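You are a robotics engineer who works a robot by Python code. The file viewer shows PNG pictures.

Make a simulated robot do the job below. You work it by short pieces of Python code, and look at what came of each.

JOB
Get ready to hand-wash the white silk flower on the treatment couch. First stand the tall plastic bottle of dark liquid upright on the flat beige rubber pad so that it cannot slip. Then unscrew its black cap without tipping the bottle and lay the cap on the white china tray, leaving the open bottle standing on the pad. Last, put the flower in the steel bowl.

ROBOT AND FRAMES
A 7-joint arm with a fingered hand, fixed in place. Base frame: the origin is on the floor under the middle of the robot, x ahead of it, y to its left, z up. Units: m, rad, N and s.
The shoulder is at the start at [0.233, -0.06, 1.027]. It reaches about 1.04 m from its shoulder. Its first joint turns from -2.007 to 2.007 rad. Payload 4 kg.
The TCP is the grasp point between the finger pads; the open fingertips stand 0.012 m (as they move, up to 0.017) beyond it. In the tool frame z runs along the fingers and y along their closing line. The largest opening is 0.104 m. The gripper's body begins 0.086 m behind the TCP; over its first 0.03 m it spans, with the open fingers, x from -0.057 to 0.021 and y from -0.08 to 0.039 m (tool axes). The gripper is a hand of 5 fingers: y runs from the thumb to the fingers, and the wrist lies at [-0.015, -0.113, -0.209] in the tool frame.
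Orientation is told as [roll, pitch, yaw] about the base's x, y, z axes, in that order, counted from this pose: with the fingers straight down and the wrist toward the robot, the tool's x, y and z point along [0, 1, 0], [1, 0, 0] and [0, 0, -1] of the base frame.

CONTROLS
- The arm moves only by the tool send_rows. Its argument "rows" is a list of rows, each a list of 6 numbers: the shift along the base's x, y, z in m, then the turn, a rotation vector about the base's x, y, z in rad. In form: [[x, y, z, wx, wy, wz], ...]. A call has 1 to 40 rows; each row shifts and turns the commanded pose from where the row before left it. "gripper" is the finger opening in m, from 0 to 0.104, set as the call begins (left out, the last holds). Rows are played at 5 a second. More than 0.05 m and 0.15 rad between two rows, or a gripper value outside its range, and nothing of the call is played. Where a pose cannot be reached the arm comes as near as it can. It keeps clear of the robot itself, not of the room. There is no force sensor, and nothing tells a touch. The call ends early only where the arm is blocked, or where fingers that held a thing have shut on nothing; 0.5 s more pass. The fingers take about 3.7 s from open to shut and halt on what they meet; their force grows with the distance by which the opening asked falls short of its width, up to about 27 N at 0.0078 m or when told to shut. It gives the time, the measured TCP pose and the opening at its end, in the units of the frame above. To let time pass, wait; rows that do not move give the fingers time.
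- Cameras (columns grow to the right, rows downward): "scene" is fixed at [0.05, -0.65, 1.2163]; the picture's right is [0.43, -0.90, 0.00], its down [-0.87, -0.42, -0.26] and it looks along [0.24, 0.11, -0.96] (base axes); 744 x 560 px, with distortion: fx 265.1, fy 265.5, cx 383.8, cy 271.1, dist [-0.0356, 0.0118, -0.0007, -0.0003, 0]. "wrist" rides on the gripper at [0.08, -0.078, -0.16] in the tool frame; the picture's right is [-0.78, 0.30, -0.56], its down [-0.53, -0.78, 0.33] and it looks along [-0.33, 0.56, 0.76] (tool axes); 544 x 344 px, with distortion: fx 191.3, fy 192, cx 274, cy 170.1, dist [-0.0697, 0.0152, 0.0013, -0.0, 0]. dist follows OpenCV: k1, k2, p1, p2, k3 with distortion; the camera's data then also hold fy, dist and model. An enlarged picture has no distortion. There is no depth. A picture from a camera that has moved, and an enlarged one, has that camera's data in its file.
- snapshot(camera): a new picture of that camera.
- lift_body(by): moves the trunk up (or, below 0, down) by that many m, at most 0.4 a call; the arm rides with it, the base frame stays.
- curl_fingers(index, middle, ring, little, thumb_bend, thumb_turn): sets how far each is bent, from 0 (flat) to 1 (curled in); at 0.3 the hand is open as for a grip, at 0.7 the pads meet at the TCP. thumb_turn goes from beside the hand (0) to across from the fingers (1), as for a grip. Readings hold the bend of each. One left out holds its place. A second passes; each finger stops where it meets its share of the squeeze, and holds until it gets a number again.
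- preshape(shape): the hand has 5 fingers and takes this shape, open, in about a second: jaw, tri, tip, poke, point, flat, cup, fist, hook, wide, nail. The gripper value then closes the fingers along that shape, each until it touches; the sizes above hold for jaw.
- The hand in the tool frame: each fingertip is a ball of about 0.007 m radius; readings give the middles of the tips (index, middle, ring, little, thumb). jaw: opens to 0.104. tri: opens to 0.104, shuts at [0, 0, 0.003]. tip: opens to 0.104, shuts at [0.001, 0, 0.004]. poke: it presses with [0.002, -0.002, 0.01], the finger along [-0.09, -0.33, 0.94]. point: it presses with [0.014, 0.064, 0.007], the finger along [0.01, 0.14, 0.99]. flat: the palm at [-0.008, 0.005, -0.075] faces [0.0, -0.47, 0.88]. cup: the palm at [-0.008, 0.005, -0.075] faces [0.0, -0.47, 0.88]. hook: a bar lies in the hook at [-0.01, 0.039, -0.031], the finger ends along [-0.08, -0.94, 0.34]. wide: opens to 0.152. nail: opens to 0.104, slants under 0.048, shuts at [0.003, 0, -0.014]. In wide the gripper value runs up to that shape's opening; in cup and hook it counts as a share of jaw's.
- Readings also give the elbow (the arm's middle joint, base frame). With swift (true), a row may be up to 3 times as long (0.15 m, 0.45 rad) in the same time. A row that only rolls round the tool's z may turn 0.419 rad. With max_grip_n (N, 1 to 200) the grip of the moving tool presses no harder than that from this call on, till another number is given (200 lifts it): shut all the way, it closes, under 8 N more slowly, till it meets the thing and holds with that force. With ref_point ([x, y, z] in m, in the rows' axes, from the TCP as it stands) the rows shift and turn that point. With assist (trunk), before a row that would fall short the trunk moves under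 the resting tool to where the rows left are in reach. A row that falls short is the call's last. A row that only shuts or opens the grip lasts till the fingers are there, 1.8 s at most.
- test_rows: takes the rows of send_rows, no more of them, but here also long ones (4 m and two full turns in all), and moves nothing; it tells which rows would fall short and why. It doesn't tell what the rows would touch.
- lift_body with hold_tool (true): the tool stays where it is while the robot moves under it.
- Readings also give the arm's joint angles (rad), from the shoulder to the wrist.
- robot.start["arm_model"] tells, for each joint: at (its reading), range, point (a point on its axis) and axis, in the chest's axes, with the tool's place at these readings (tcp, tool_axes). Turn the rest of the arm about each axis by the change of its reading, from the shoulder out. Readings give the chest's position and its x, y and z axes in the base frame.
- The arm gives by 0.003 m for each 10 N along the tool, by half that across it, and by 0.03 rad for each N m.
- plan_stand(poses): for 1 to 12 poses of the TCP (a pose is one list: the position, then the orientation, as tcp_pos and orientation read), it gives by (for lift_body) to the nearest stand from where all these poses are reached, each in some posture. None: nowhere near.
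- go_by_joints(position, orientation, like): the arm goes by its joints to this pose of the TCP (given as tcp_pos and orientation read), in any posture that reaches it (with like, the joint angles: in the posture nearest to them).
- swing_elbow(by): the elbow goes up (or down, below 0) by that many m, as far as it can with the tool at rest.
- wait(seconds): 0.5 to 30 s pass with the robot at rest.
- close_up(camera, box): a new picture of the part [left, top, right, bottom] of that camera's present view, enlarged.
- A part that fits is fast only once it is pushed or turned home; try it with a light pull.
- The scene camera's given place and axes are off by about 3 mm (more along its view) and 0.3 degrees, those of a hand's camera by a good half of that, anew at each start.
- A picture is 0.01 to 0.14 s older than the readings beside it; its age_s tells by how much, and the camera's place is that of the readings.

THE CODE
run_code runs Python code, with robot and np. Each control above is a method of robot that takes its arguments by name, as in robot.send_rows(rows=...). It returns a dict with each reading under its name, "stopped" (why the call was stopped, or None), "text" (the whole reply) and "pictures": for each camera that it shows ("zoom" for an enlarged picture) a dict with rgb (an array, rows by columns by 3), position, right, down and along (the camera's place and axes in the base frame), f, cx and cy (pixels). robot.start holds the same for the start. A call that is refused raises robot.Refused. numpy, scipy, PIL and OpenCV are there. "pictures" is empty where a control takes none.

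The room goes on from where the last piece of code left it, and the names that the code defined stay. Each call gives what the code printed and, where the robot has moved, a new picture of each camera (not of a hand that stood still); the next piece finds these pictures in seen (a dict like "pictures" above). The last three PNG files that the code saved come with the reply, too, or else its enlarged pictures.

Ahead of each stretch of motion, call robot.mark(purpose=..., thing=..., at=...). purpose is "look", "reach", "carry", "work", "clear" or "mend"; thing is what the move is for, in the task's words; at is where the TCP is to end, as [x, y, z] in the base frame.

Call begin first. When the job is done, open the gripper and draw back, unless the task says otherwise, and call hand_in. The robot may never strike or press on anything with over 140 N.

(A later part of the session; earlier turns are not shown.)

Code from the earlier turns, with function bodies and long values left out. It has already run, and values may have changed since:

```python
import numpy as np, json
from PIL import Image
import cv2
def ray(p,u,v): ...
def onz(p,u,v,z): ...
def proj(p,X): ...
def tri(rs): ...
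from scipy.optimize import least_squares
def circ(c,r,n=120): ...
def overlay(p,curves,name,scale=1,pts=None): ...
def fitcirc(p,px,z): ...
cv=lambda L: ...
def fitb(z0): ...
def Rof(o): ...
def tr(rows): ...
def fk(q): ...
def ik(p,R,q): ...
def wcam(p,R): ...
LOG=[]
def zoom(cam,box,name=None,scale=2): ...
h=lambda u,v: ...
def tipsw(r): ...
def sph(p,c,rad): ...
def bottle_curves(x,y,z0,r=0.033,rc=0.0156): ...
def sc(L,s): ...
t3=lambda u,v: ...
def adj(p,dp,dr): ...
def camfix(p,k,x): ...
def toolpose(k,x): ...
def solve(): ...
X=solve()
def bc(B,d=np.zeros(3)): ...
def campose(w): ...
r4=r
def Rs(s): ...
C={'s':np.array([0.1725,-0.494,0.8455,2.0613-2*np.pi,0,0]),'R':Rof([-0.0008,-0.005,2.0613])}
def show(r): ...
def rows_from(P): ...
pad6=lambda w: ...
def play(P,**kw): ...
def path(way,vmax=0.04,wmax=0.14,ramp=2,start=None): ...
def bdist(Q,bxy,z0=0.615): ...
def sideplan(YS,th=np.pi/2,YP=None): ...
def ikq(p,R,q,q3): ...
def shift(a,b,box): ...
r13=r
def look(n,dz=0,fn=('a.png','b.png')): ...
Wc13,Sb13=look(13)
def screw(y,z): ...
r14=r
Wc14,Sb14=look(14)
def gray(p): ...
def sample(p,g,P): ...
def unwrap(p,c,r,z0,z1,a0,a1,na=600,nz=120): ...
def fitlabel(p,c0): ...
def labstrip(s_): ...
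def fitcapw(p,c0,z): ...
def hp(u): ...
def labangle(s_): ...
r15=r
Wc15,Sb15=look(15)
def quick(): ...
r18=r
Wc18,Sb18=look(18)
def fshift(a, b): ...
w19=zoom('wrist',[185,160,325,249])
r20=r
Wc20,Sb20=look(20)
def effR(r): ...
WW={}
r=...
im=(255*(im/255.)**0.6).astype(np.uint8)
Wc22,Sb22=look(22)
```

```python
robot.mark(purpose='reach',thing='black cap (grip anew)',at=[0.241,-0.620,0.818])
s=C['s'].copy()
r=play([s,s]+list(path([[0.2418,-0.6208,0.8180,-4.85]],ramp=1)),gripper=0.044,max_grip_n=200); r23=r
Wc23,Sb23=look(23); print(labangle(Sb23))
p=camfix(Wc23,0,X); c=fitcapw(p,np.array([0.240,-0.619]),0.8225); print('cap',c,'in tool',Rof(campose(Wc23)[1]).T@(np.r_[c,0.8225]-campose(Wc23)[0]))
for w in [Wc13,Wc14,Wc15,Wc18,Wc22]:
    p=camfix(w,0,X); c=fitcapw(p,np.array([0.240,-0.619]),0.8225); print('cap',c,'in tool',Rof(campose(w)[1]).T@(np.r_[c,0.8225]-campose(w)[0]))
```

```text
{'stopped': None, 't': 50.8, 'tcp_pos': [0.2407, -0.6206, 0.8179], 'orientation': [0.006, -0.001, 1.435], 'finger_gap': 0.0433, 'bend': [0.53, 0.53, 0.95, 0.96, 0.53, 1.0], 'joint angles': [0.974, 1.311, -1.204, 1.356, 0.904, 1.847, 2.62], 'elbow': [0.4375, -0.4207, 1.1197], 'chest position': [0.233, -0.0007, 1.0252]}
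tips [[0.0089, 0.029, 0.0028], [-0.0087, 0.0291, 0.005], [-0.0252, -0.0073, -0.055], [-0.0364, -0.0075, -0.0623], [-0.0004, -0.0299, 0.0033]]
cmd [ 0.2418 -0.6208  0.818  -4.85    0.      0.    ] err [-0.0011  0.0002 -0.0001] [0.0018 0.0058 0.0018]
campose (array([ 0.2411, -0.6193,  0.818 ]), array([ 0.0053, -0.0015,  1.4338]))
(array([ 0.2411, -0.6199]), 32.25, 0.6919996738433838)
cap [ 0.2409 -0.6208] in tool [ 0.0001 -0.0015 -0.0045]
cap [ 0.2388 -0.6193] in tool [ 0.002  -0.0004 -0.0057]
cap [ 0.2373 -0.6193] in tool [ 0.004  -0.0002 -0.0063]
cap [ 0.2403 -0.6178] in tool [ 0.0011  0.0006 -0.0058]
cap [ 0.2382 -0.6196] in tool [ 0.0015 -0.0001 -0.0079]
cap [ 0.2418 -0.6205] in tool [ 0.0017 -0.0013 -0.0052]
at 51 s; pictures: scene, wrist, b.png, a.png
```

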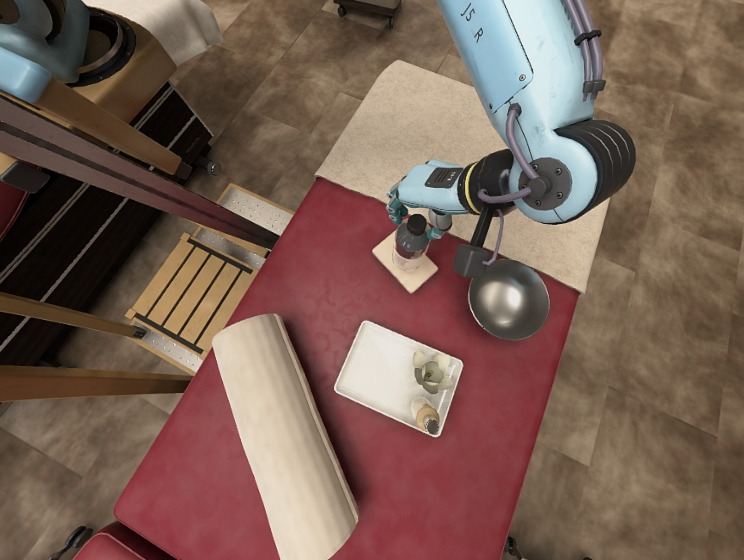

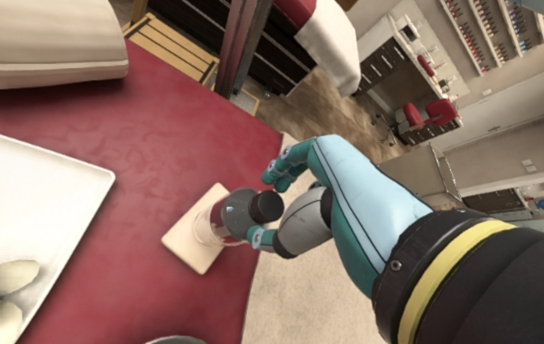

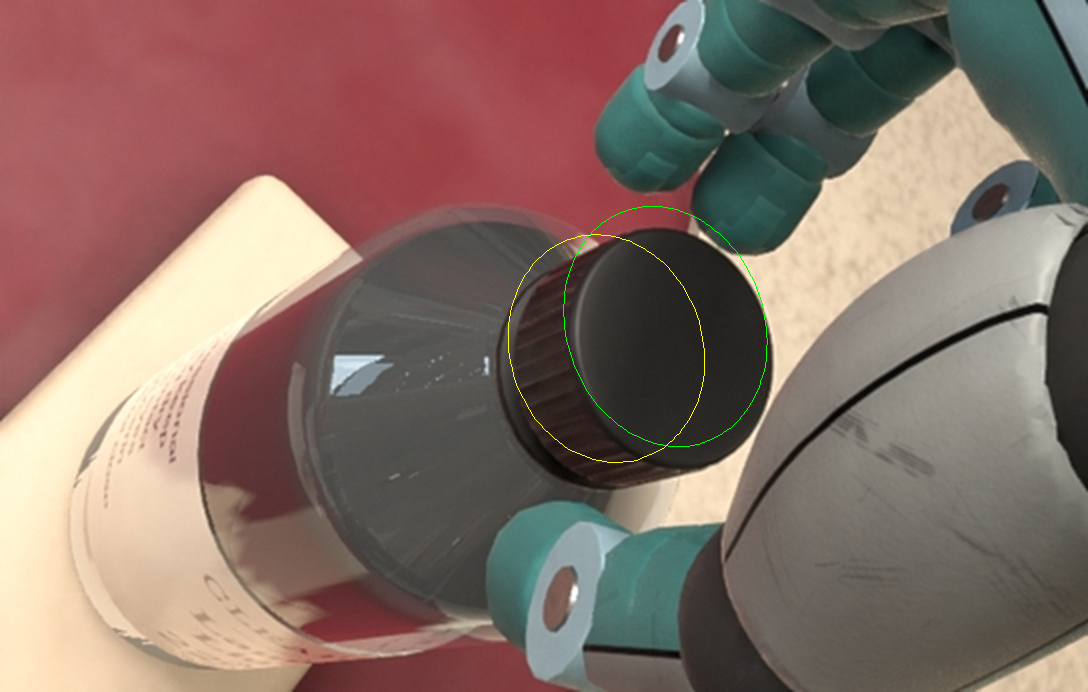

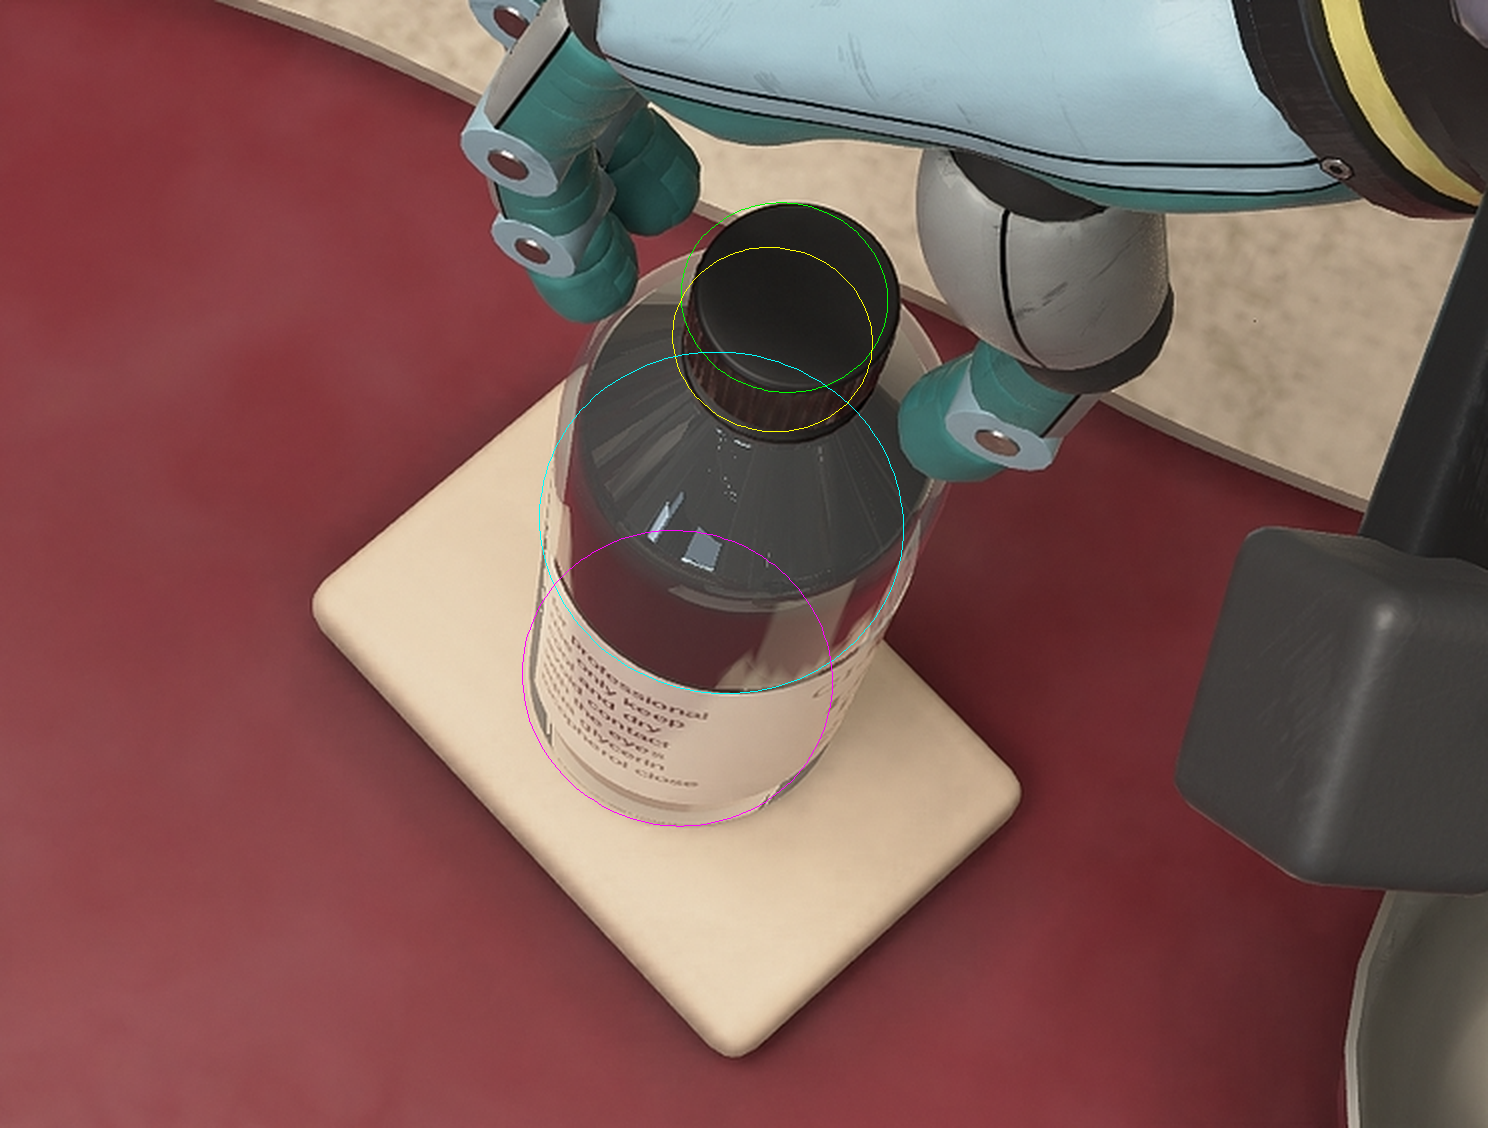

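```python
FW={23:seen['wrist']}; FS={23:seen['scene']}
r=play([C['s']],gripper=0.0); r24=r
w24=zoom('wrist',[185,160,325,249]); s24=quick(); print(labangle(s24))
robot.mark(purpose='work',thing='black cap (press down and unscrew)',at=[0.241,-0.620,0.817])
ct=np.array([0.0003,-0.0006,0]); AX=C['s'][:3]+C['R']@ct
r=play([screw(-4.85,z) for z in [0.815,0.811,0.808,0.806]]); r25=r
Wc25,Sb25=look(25); print(labangle(Sb25),fshift(w24,Wc25),shift(w24,Wc25,(250,125,345,205)))
```

```text
{'stopped': None, 't': 52.6, 'tcp_pos': [0.2407, -0.6207, 0.8177], 'orientation': [0.004, 0.001, 1.435], 'finger_gap': 0.0211, 'bend': [0.62, 0.62, 0.99, 1.0, 0.6, 1.0], 'joint angles': [0.974, 1.311, -1.204, 1.358, 0.904, 1.845, 2.62], 'elbow': [0.4375, -0.4207, 1.1197], 'chest position': [0.233, -0.0008, 1.0252]}
tips [[0.009, 0.0169, 0.0044], [-0.0085, 0.0174, 0.0035], [-0.0252, -0.007, -0.0604], [-0.0351, -0.0082, -0.0667], [-0.0002, -0.0211, 0.0036]]
cmd [ 0.2418 -0.6208  0.818  -4.85    0.      0.    ] err [-0.0011  0.0001 -0.0003] [-0.0004  0.0041  0.0018]
(array([ 0.2415, -0.6195]), 34.125, 0.7002187967300415)
{'stopped': None, 't': 53.7, 'tcp_pos': [0.2403, -0.621, 0.8141], 'orientation': [0.006, 0.001, 1.435], 'finger_gap': 0.0202, 'bend': [0.63, 0.63, 1.0, 1.0, 0.59, 1.0], 'joint angles': [0.977, 1.314, -1.201, 1.354, 0.908, 1.841, 2.621], 'elbow': [0.4356, -0.4237, 1.1211], 'chest position': [0.2337, -0.0012, 1.0254]}
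tips [[0.0101, 0.0158, 0.0039], [-0.0091, 0.0166, 0.0036], [-0.0242, -0.0038, -0.0649], [-0.037, -0.0053, -0.0699], [0.0004, -0.02, 0.003]]
cmd [ 0.2418 -0.6208  0.806  -4.85    0.      0.    ] err [-0.0015 -0.0002  0.0081] [-0.0002  0.0061  0.0018]
campose (array([ 0.2419, -0.6189,  0.8143]), array([0.0046, 0.0013, 1.4335]))
(array([ 0.2412, -0.6194]), 34.75, 0.6796145439147949) [(-2.75, -0.75, 0.98), (1.25, -1.25, 0.73), (1.25, -2.0, 0.99)] (4.75, -2.25, 0.9628961086273193)
at 54 s; pictures: scene, wrist, b.png, a.png
```

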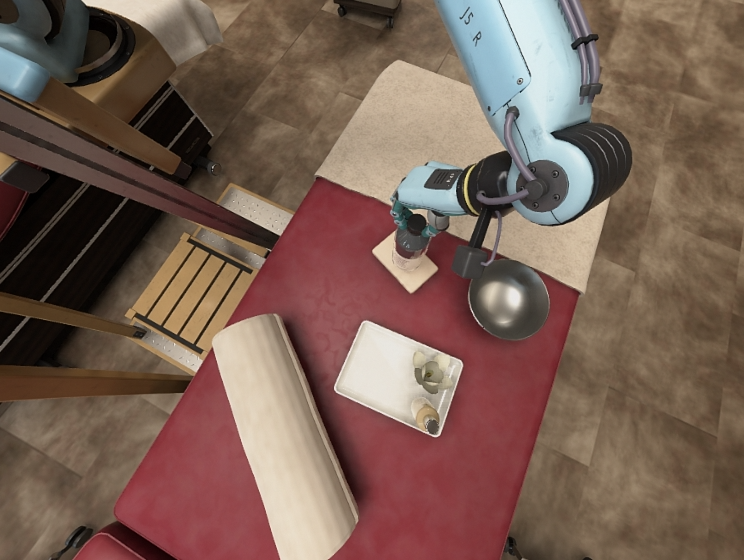

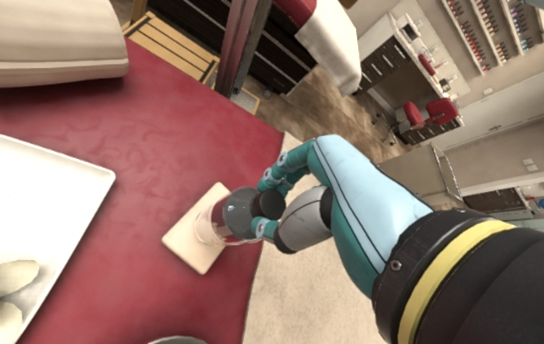

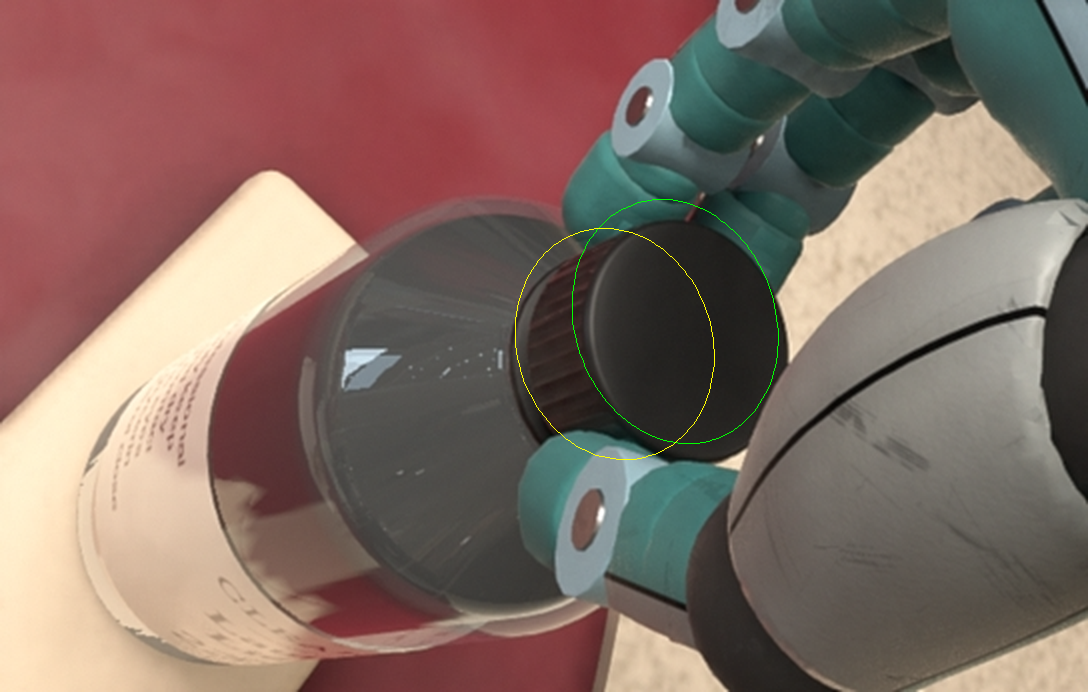

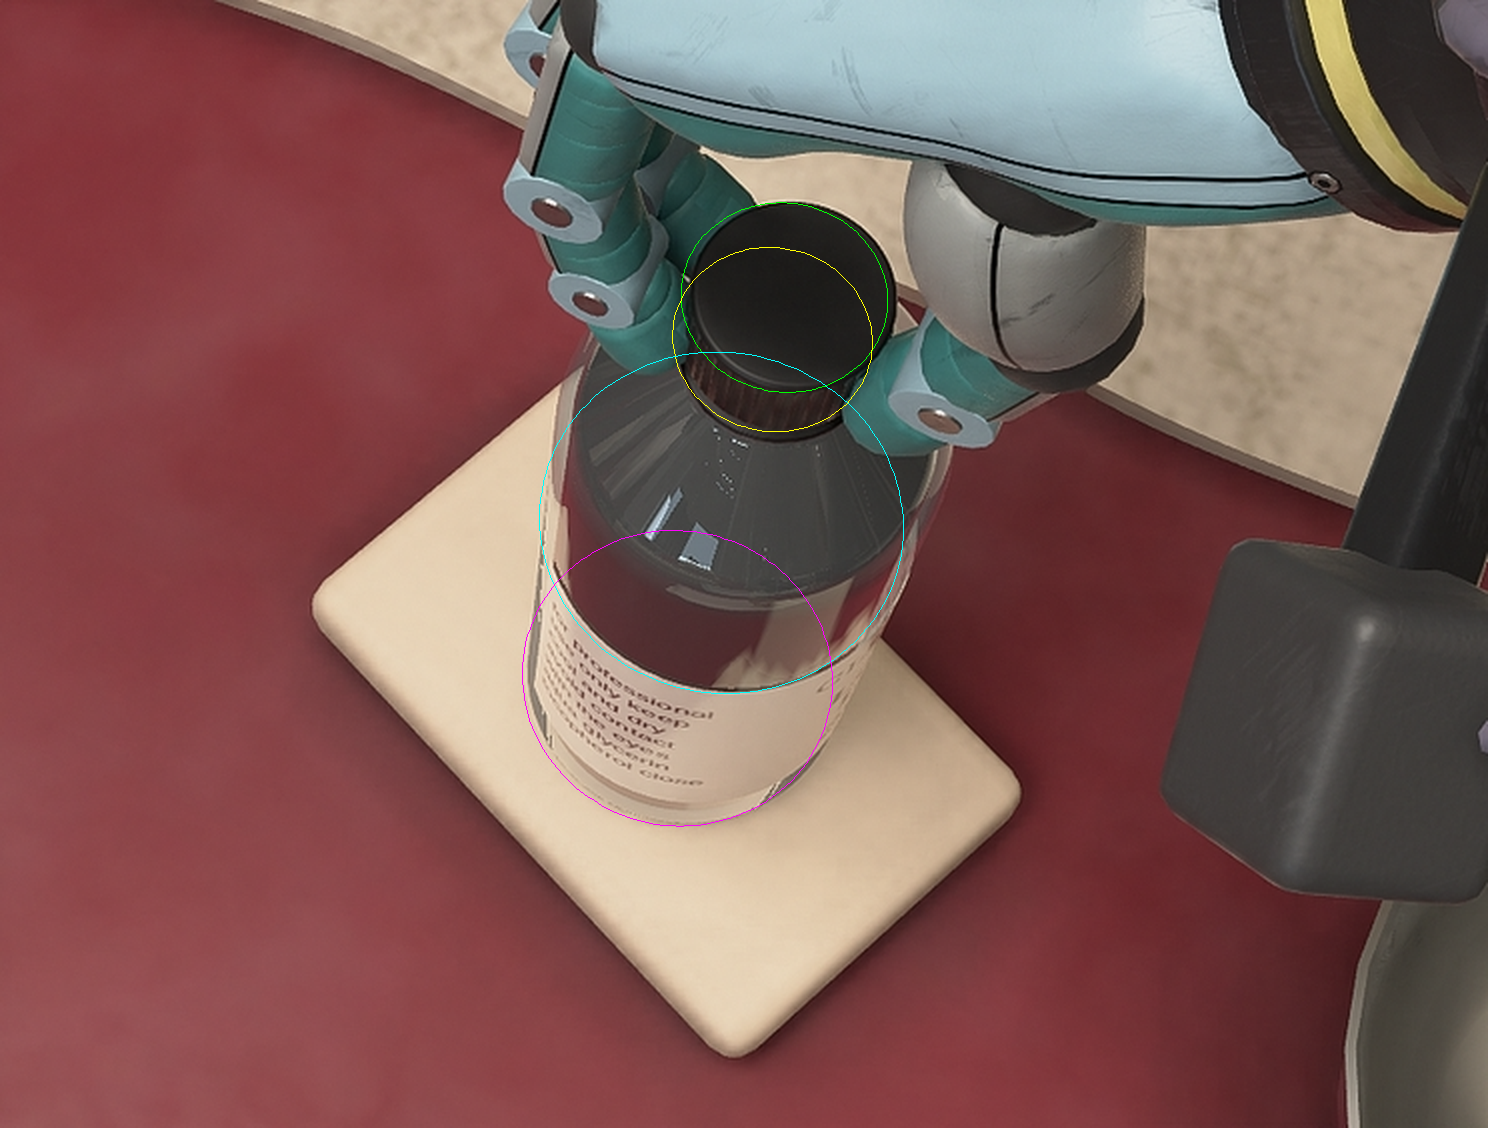

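```python
FW[25]=seen['wrist']; FS[25]=seen['scene']
REF=labstrip(Sb25)[1]
r=play([screw(y,0.804) for y in -4.85+np.cumsum([0.05,0.12,0.14,0.12])]); r26=r
Wc26,Sb26=look(26); print(labangle(Sb26),fshift(Wc25,Wc26),shift(Wc25,Wc26,(250,125,345,205)),effR(r26))
ims=[]
for w in [Wc25,Wc26]:
    p=camfix(w,0,X); c=fitcapw(p,np.array([0.240,-0.619]),0.8225); print('cap',c)
    ims.append(np.clip(unwrap(p,c,0.0157,0.800,0.825,np.radians(150),np.radians(300),1200,160)*4,0,255))
Image.fromarray(np.concatenate(ims).astype(np.uint8)).save('c.png')
```

```text
{'stopped': None, 't': 55.0, 'tcp_pos': [0.2387, -0.6217, 0.814], 'orientation': [0.007, -0.003, 1.858], 'finger_gap': 0.0199, 'bend': [0.61, 0.64, 1.0, 1.0, 0.59, 0.98], 'joint angles': [0.888, 1.321, -1.218, 1.386, 0.749, 1.702, 2.286], 'elbow': [0.4678, -0.4061, 1.1168], 'chest position': [0.2336, -0.0009, 1.0255]}
tips [[0.0105, 0.0168, 0.0043], [-0.0089, 0.0157, 0.002], [-0.0242, -0.0038, -0.0649], [-0.037, -0.0053, -0.0699], [0.0071, -0.02, 0.0021]]
cmd [ 0.2415 -0.6207  0.804  -4.42    0.      0.    ] err [-0.0028 -0.001   0.01  ] [ 0.0009  0.0076 -0.0052]
campose (array([ 0.2399, -0.6201,  0.8132]), array([ 0.0067, -0.0006,  1.8558]))
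(array([ 0.2387, -0.619 ]), 6.625, 0.8311823010444641) [(-0.5, -2.25, 0.95), (1.25, 2.75, 0.88), (-15.25, -13.75, 0.86)] (-5.5, -5.75, 0.9142095446586609) [ 0.0017 -0.0004  0.0123]
cap [ 0.2415 -0.6202]
cap [ 0.2376 -0.6217]
at 55 s; pictures: scene, wrist, b.png, a.png, c.png
```

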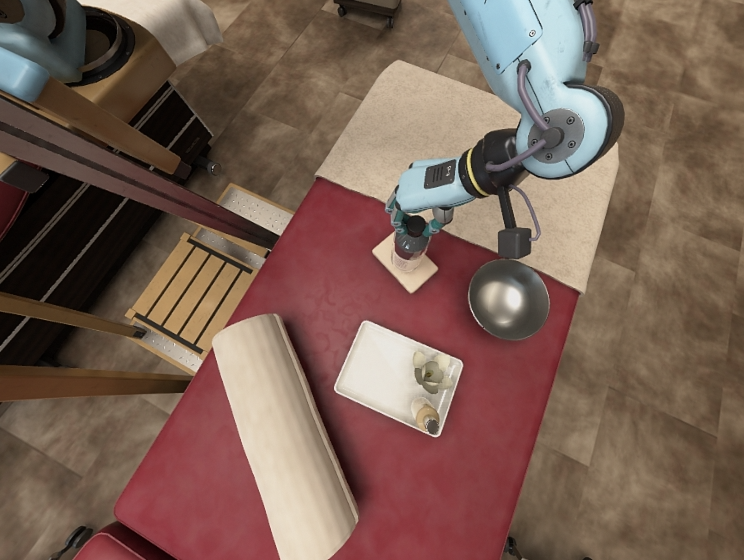

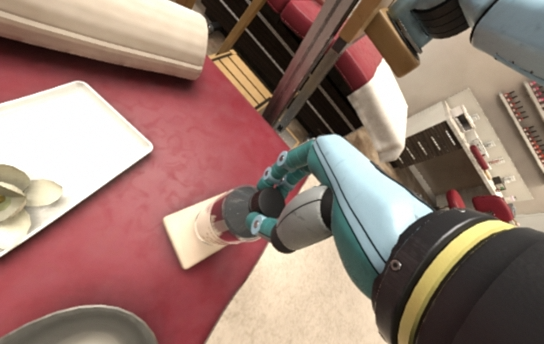

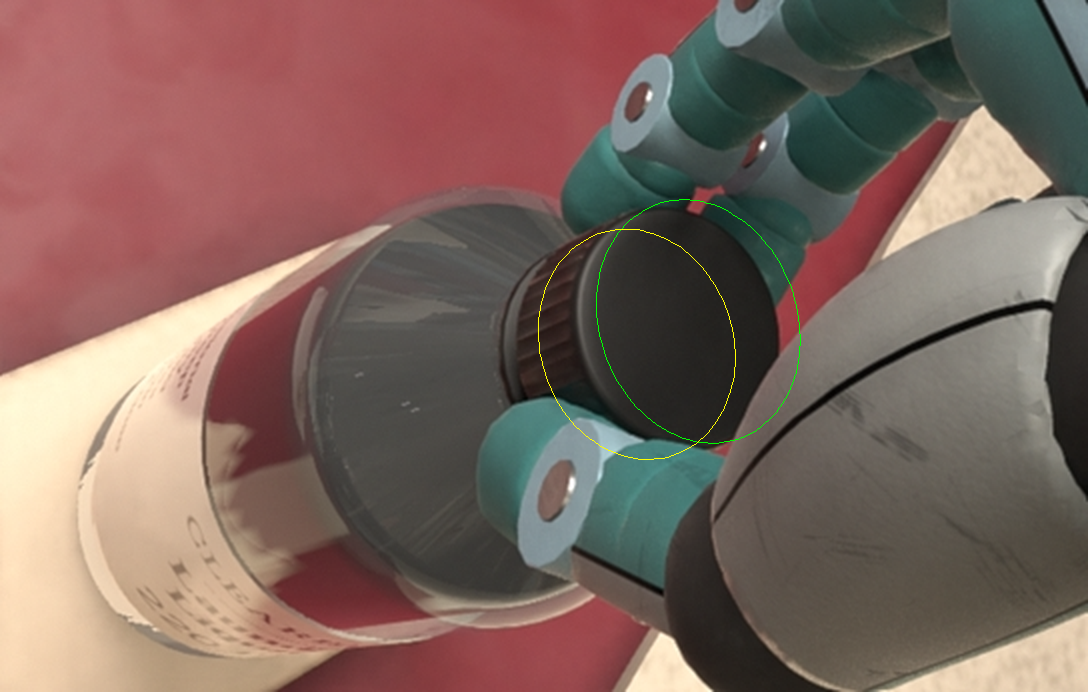

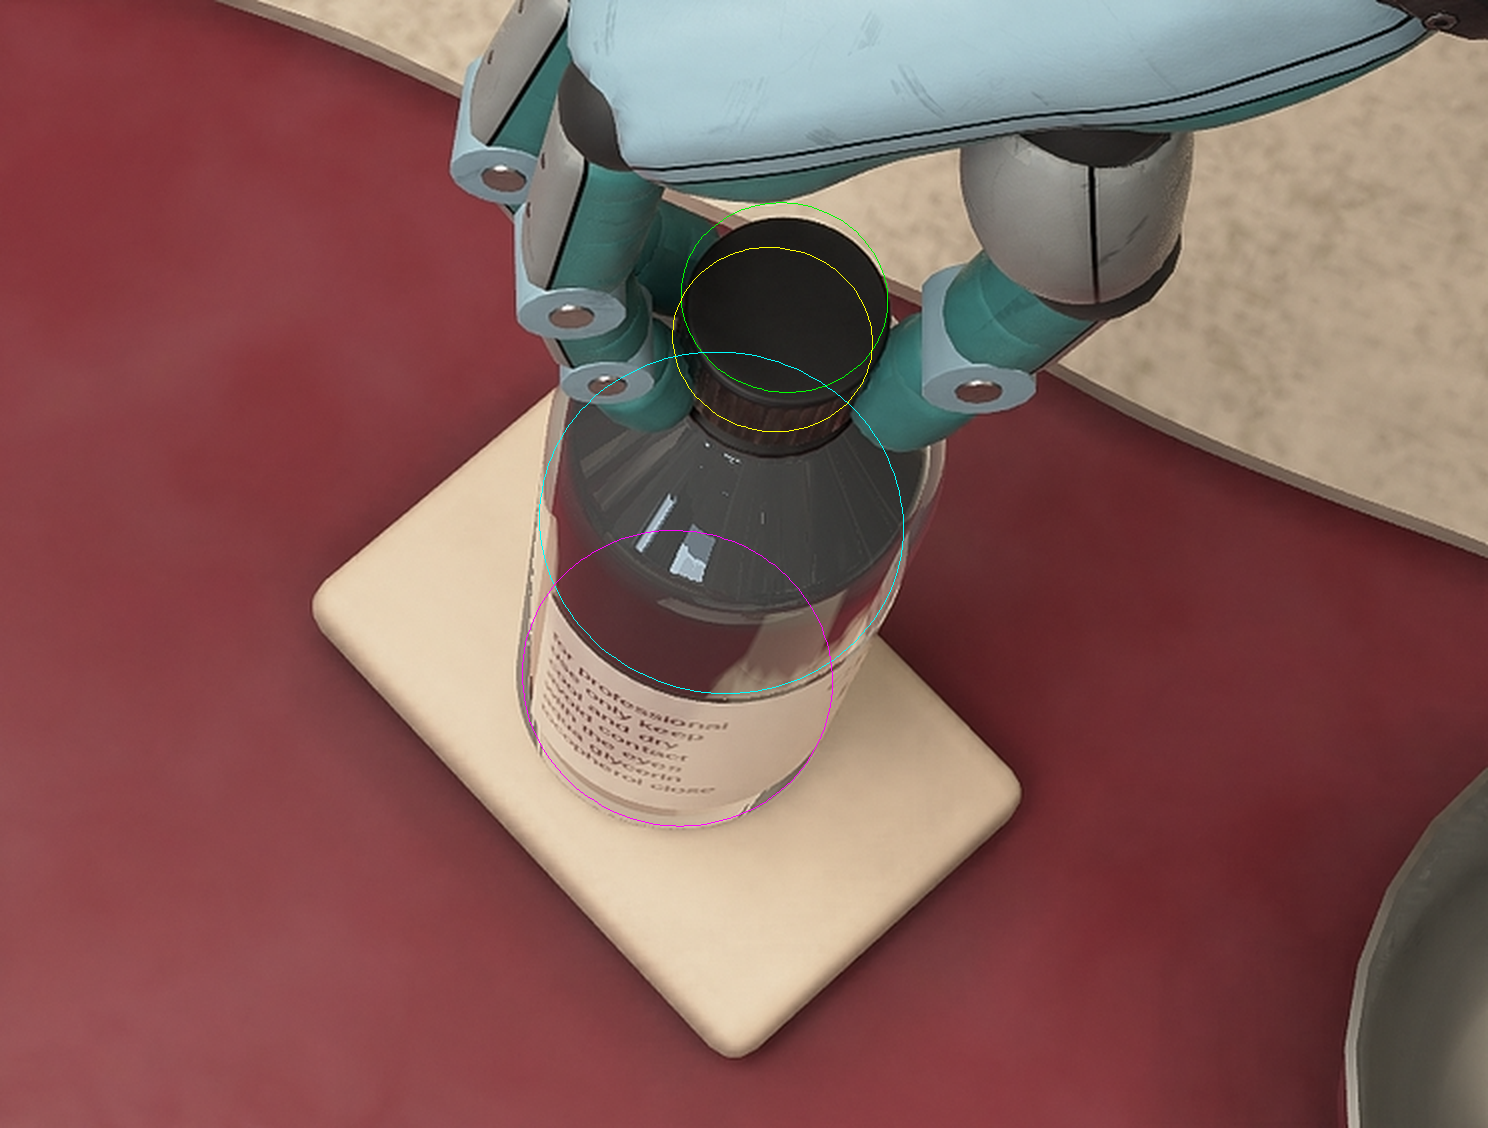

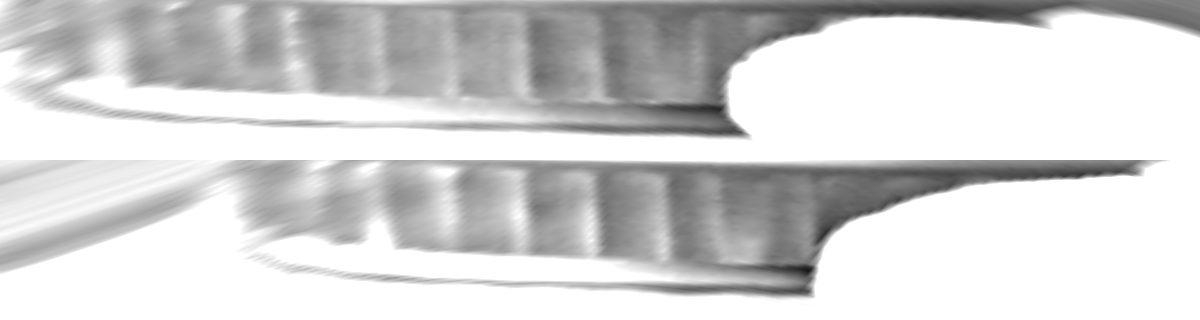

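```python
FW[26]=seen['wrist']; FS[26]=seen['scene']
def ribs(ws,a0=150,name='c.png'):
    ims=[]
    for w in ws:
        p=camfix(w,0,X); c=fitcapw(p,np.array([0.240,-0.619]),0.8225)
        ims.append(np.clip(unwrap(p,c,0.0157,0.800,0.825,np.radians(a0),np.radians(a0+150),1200,160)*4,0,255))
    Image.fromarray(np.concatenate(ims).astype(np.uint8)).save(name)
r=robot.wait(seconds=1.2); show(r); r27=r
Wc27,Sb27=look(27); print(labangle(Sb27),fshift(Wc25,Wc27),shift(Wc25,Wc27,(250,125,345,205)),effR(r27))
ribs([Wc25,Wc26,Wc27])
```

```text
{'stopped': None, 't': 56.2, 'tcp_pos': [0.2388, -0.6217, 0.814], 'orientation': [0.008, -0.003, 1.86], 'finger_gap': 0.0199, 'bend': [0.61, 0.64, 1.0, 1.0, 0.59, 0.98], 'joint angles': [0.887, 1.321, -1.22, 1.386, 0.747, 1.702, 2.286], 'elbow': [0.4647, -0.4049, 1.1165], 'chest position': [0.2337, -0.0009, 1.0255]}
tips [[0.0105, 0.0168, 0.0043], [-0.0089, 0.0157, 0.002], [-0.0242, -0.0038, -0.0649], [-0.037, -0.0053, -0.0699], [0.0071, -0.02, 0.0021]]
cmd [ 0.2415 -0.6207  0.804  -4.42    0.      0.    ] err [-0.0027 -0.001   0.01  ] [ 0.0006  0.0085 -0.0032]
campose (array([ 0.241 , -0.6205,  0.8144]), array([ 0.0076, -0.0013,  1.8575]))
(array([ 0.2386, -0.6191]), 6.75, 0.8274438381195068) [(-0.5, -2.25, 0.95), (1.25, 3.0, 0.88), (-15.75, -14.25, 0.85)] (-5.75, -6.0, 0.9107711315155029) [ 0.0017 -0.0004  0.0123]
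at 56 s; pictures: scene, wrist, b.png, a.png, c.png
```

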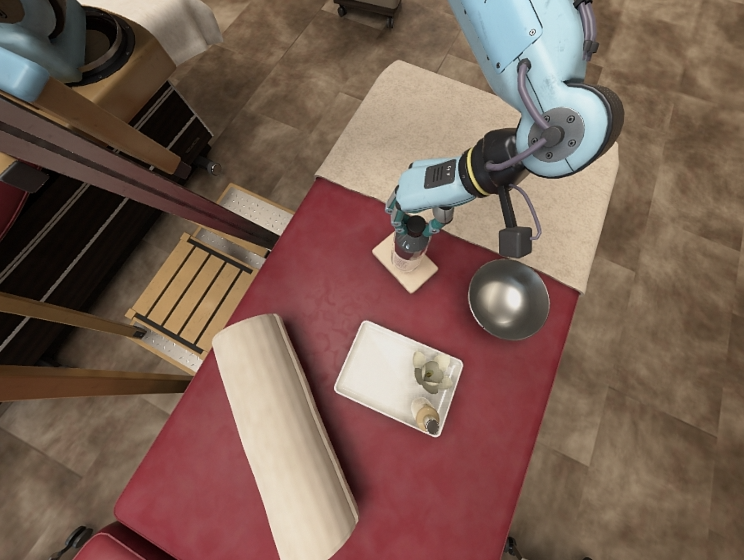

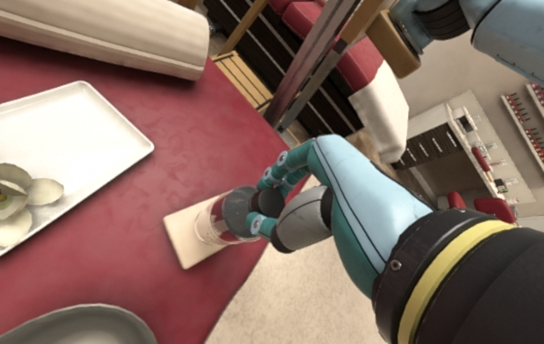

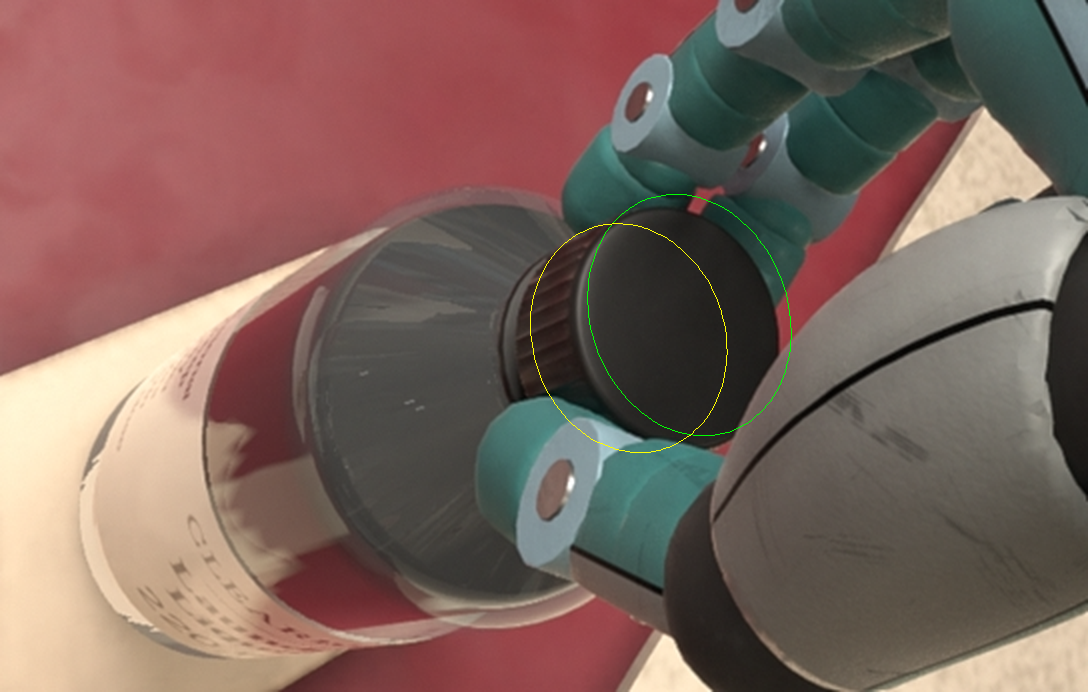

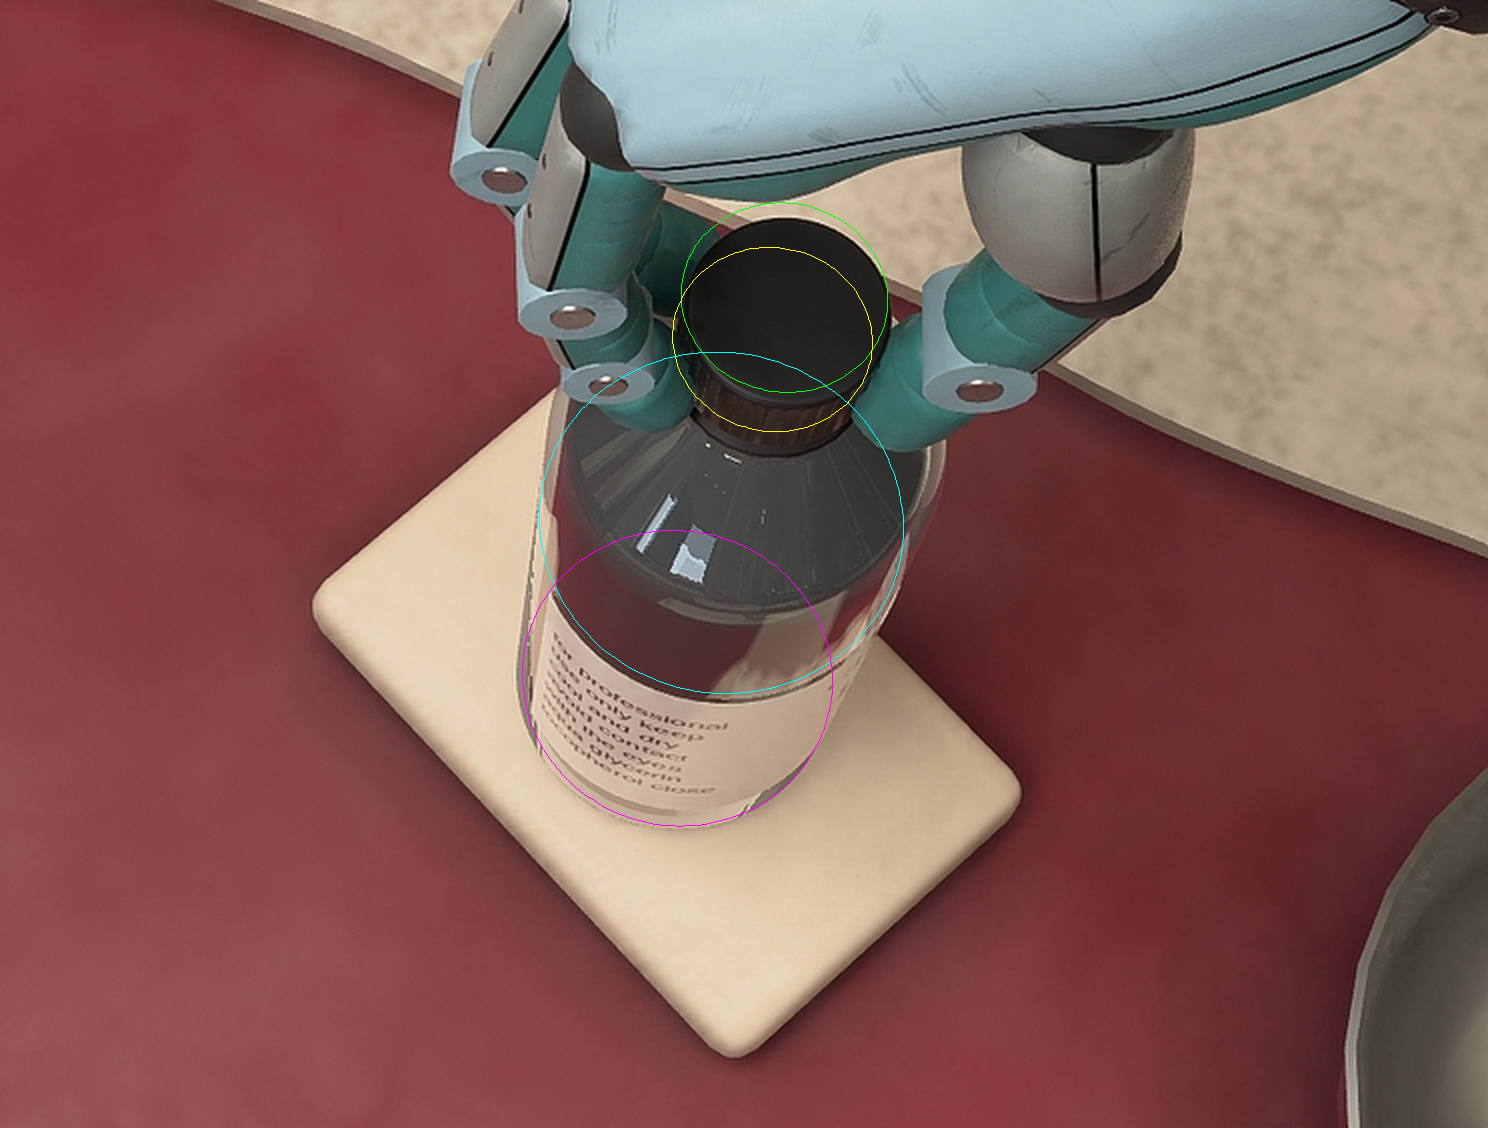

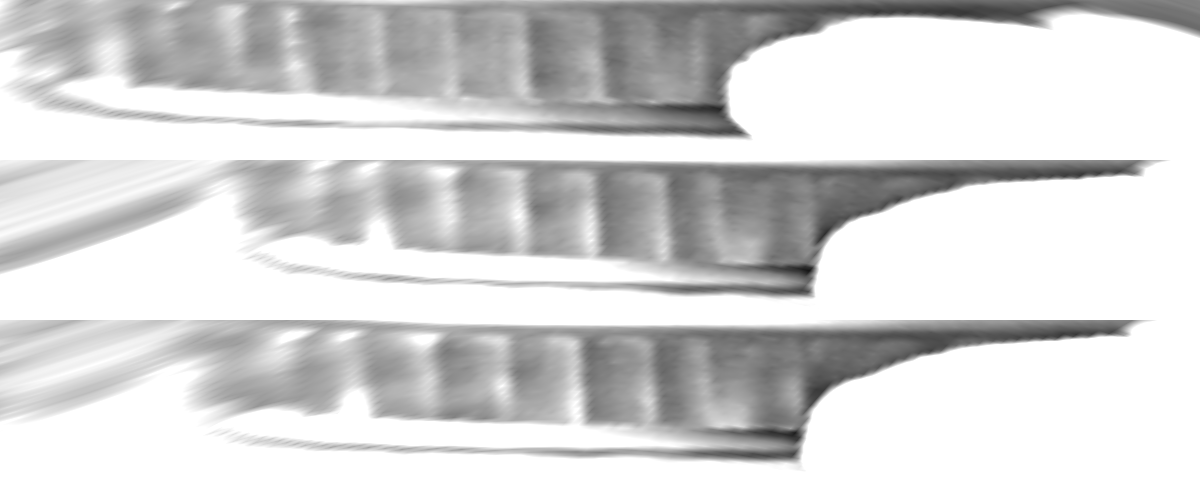

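```python
ws=[Wc27]; y=C['s'][3]
for i in range(3):
    r=play([screw(y+0.08,0.804),screw(y+0.16,0.804)]); y+=0.16
    w,s_=look(0); ws.append(w); print('   label',labangle(s_),fshift(Wc27,w),effR(r))
    if r['fingertips'][4][0]>0.0095 or r['stopped']: break
ribs(ws,160); Wc28,Sb28=w,s_
```

```text
{'stopped': None, 't': 57.1, 'tcp_pos': [0.2381, -0.6195, 0.8138], 'orientation': [0.009, -0.005, 2.014], 'finger_gap': 0.0199, 'bend': [0.61, 0.65, 1.0, 1.0, 0.59, 0.97], 'joint angles': [0.848, 1.314, -1.22, 1.421, 0.693, 1.621, 2.166], 'elbow': [0.4779, -0.3941, 1.1225], 'chest position': [0.2336, -0.001, 1.0255]}
tips [[0.0105, 0.0168, 0.0043], [-0.0089, 0.0157, 0.002], [-0.0242, -0.0038, -0.0649], [-0.037, -0.0053, -0.0699], [0.0079, -0.0175, 0.002]]
cmd [ 0.2414 -0.6207  0.804  -4.26    0.      0.    ] err [-0.0033  0.0012  0.0098] [ 0.0006  0.0103 -0.0092]
campose (array([ 0.2402, -0.6192,  0.8137]), array([ 0.0083, -0.0054,  2.0146]))
   label (array([ 0.2374, -0.6192]), 11.375, 0.8121881484985352) [(0.5, 0.25, 0.97), (-0.25, 1.25, 0.97), (-3.5, -2.75, 0.97)] [0.0017 0.0008 0.0113]
{'stopped': None, 't': 57.9, 'tcp_pos': [0.2391, -0.6204, 0.813], 'orientation': [0.004, -0.003, 2.167], 'finger_gap': 0.0201, 'bend': [0.61, 0.65, 1.0, 1.0, 0.59, 0.96], 'joint angles': [0.813, 1.304, -1.216, 1.459, 0.651, 1.534, 2.049], 'elbow': [0.4912, -0.3855, 1.1233], 'chest position': [0.2336, -0.0009, 1.0255]}
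tips [[0.0104, 0.0178, 0.0041], [-0.0087, 0.016, 0.0023], [-0.0242, -0.0038, -0.0649], [-0.037, -0.0053, -0.0699], [0.0097, -0.0191, 0.0019]]
cmd [ 0.2413 -0.6207  0.804  -4.1     0.      0.    ] err [-0.0022  0.0003  0.009 ] [ 0.0002  0.005  -0.0162]
campose (array([ 0.2385, -0.6189,  0.8125]), array([ 0.0046, -0.0011,  2.1662]))
   label (array([ 0.2358, -0.62  ]), 16.75, 0.8083909749984741) [(0.75, -0.25, 0.9), (-0.75, 2.25, 0.95), (-6.0, -4.75, 0.96)] [0.0024 0.     0.0125]
at 58 s; pictures: scene, wrist, b.png, a.png, c.png
```

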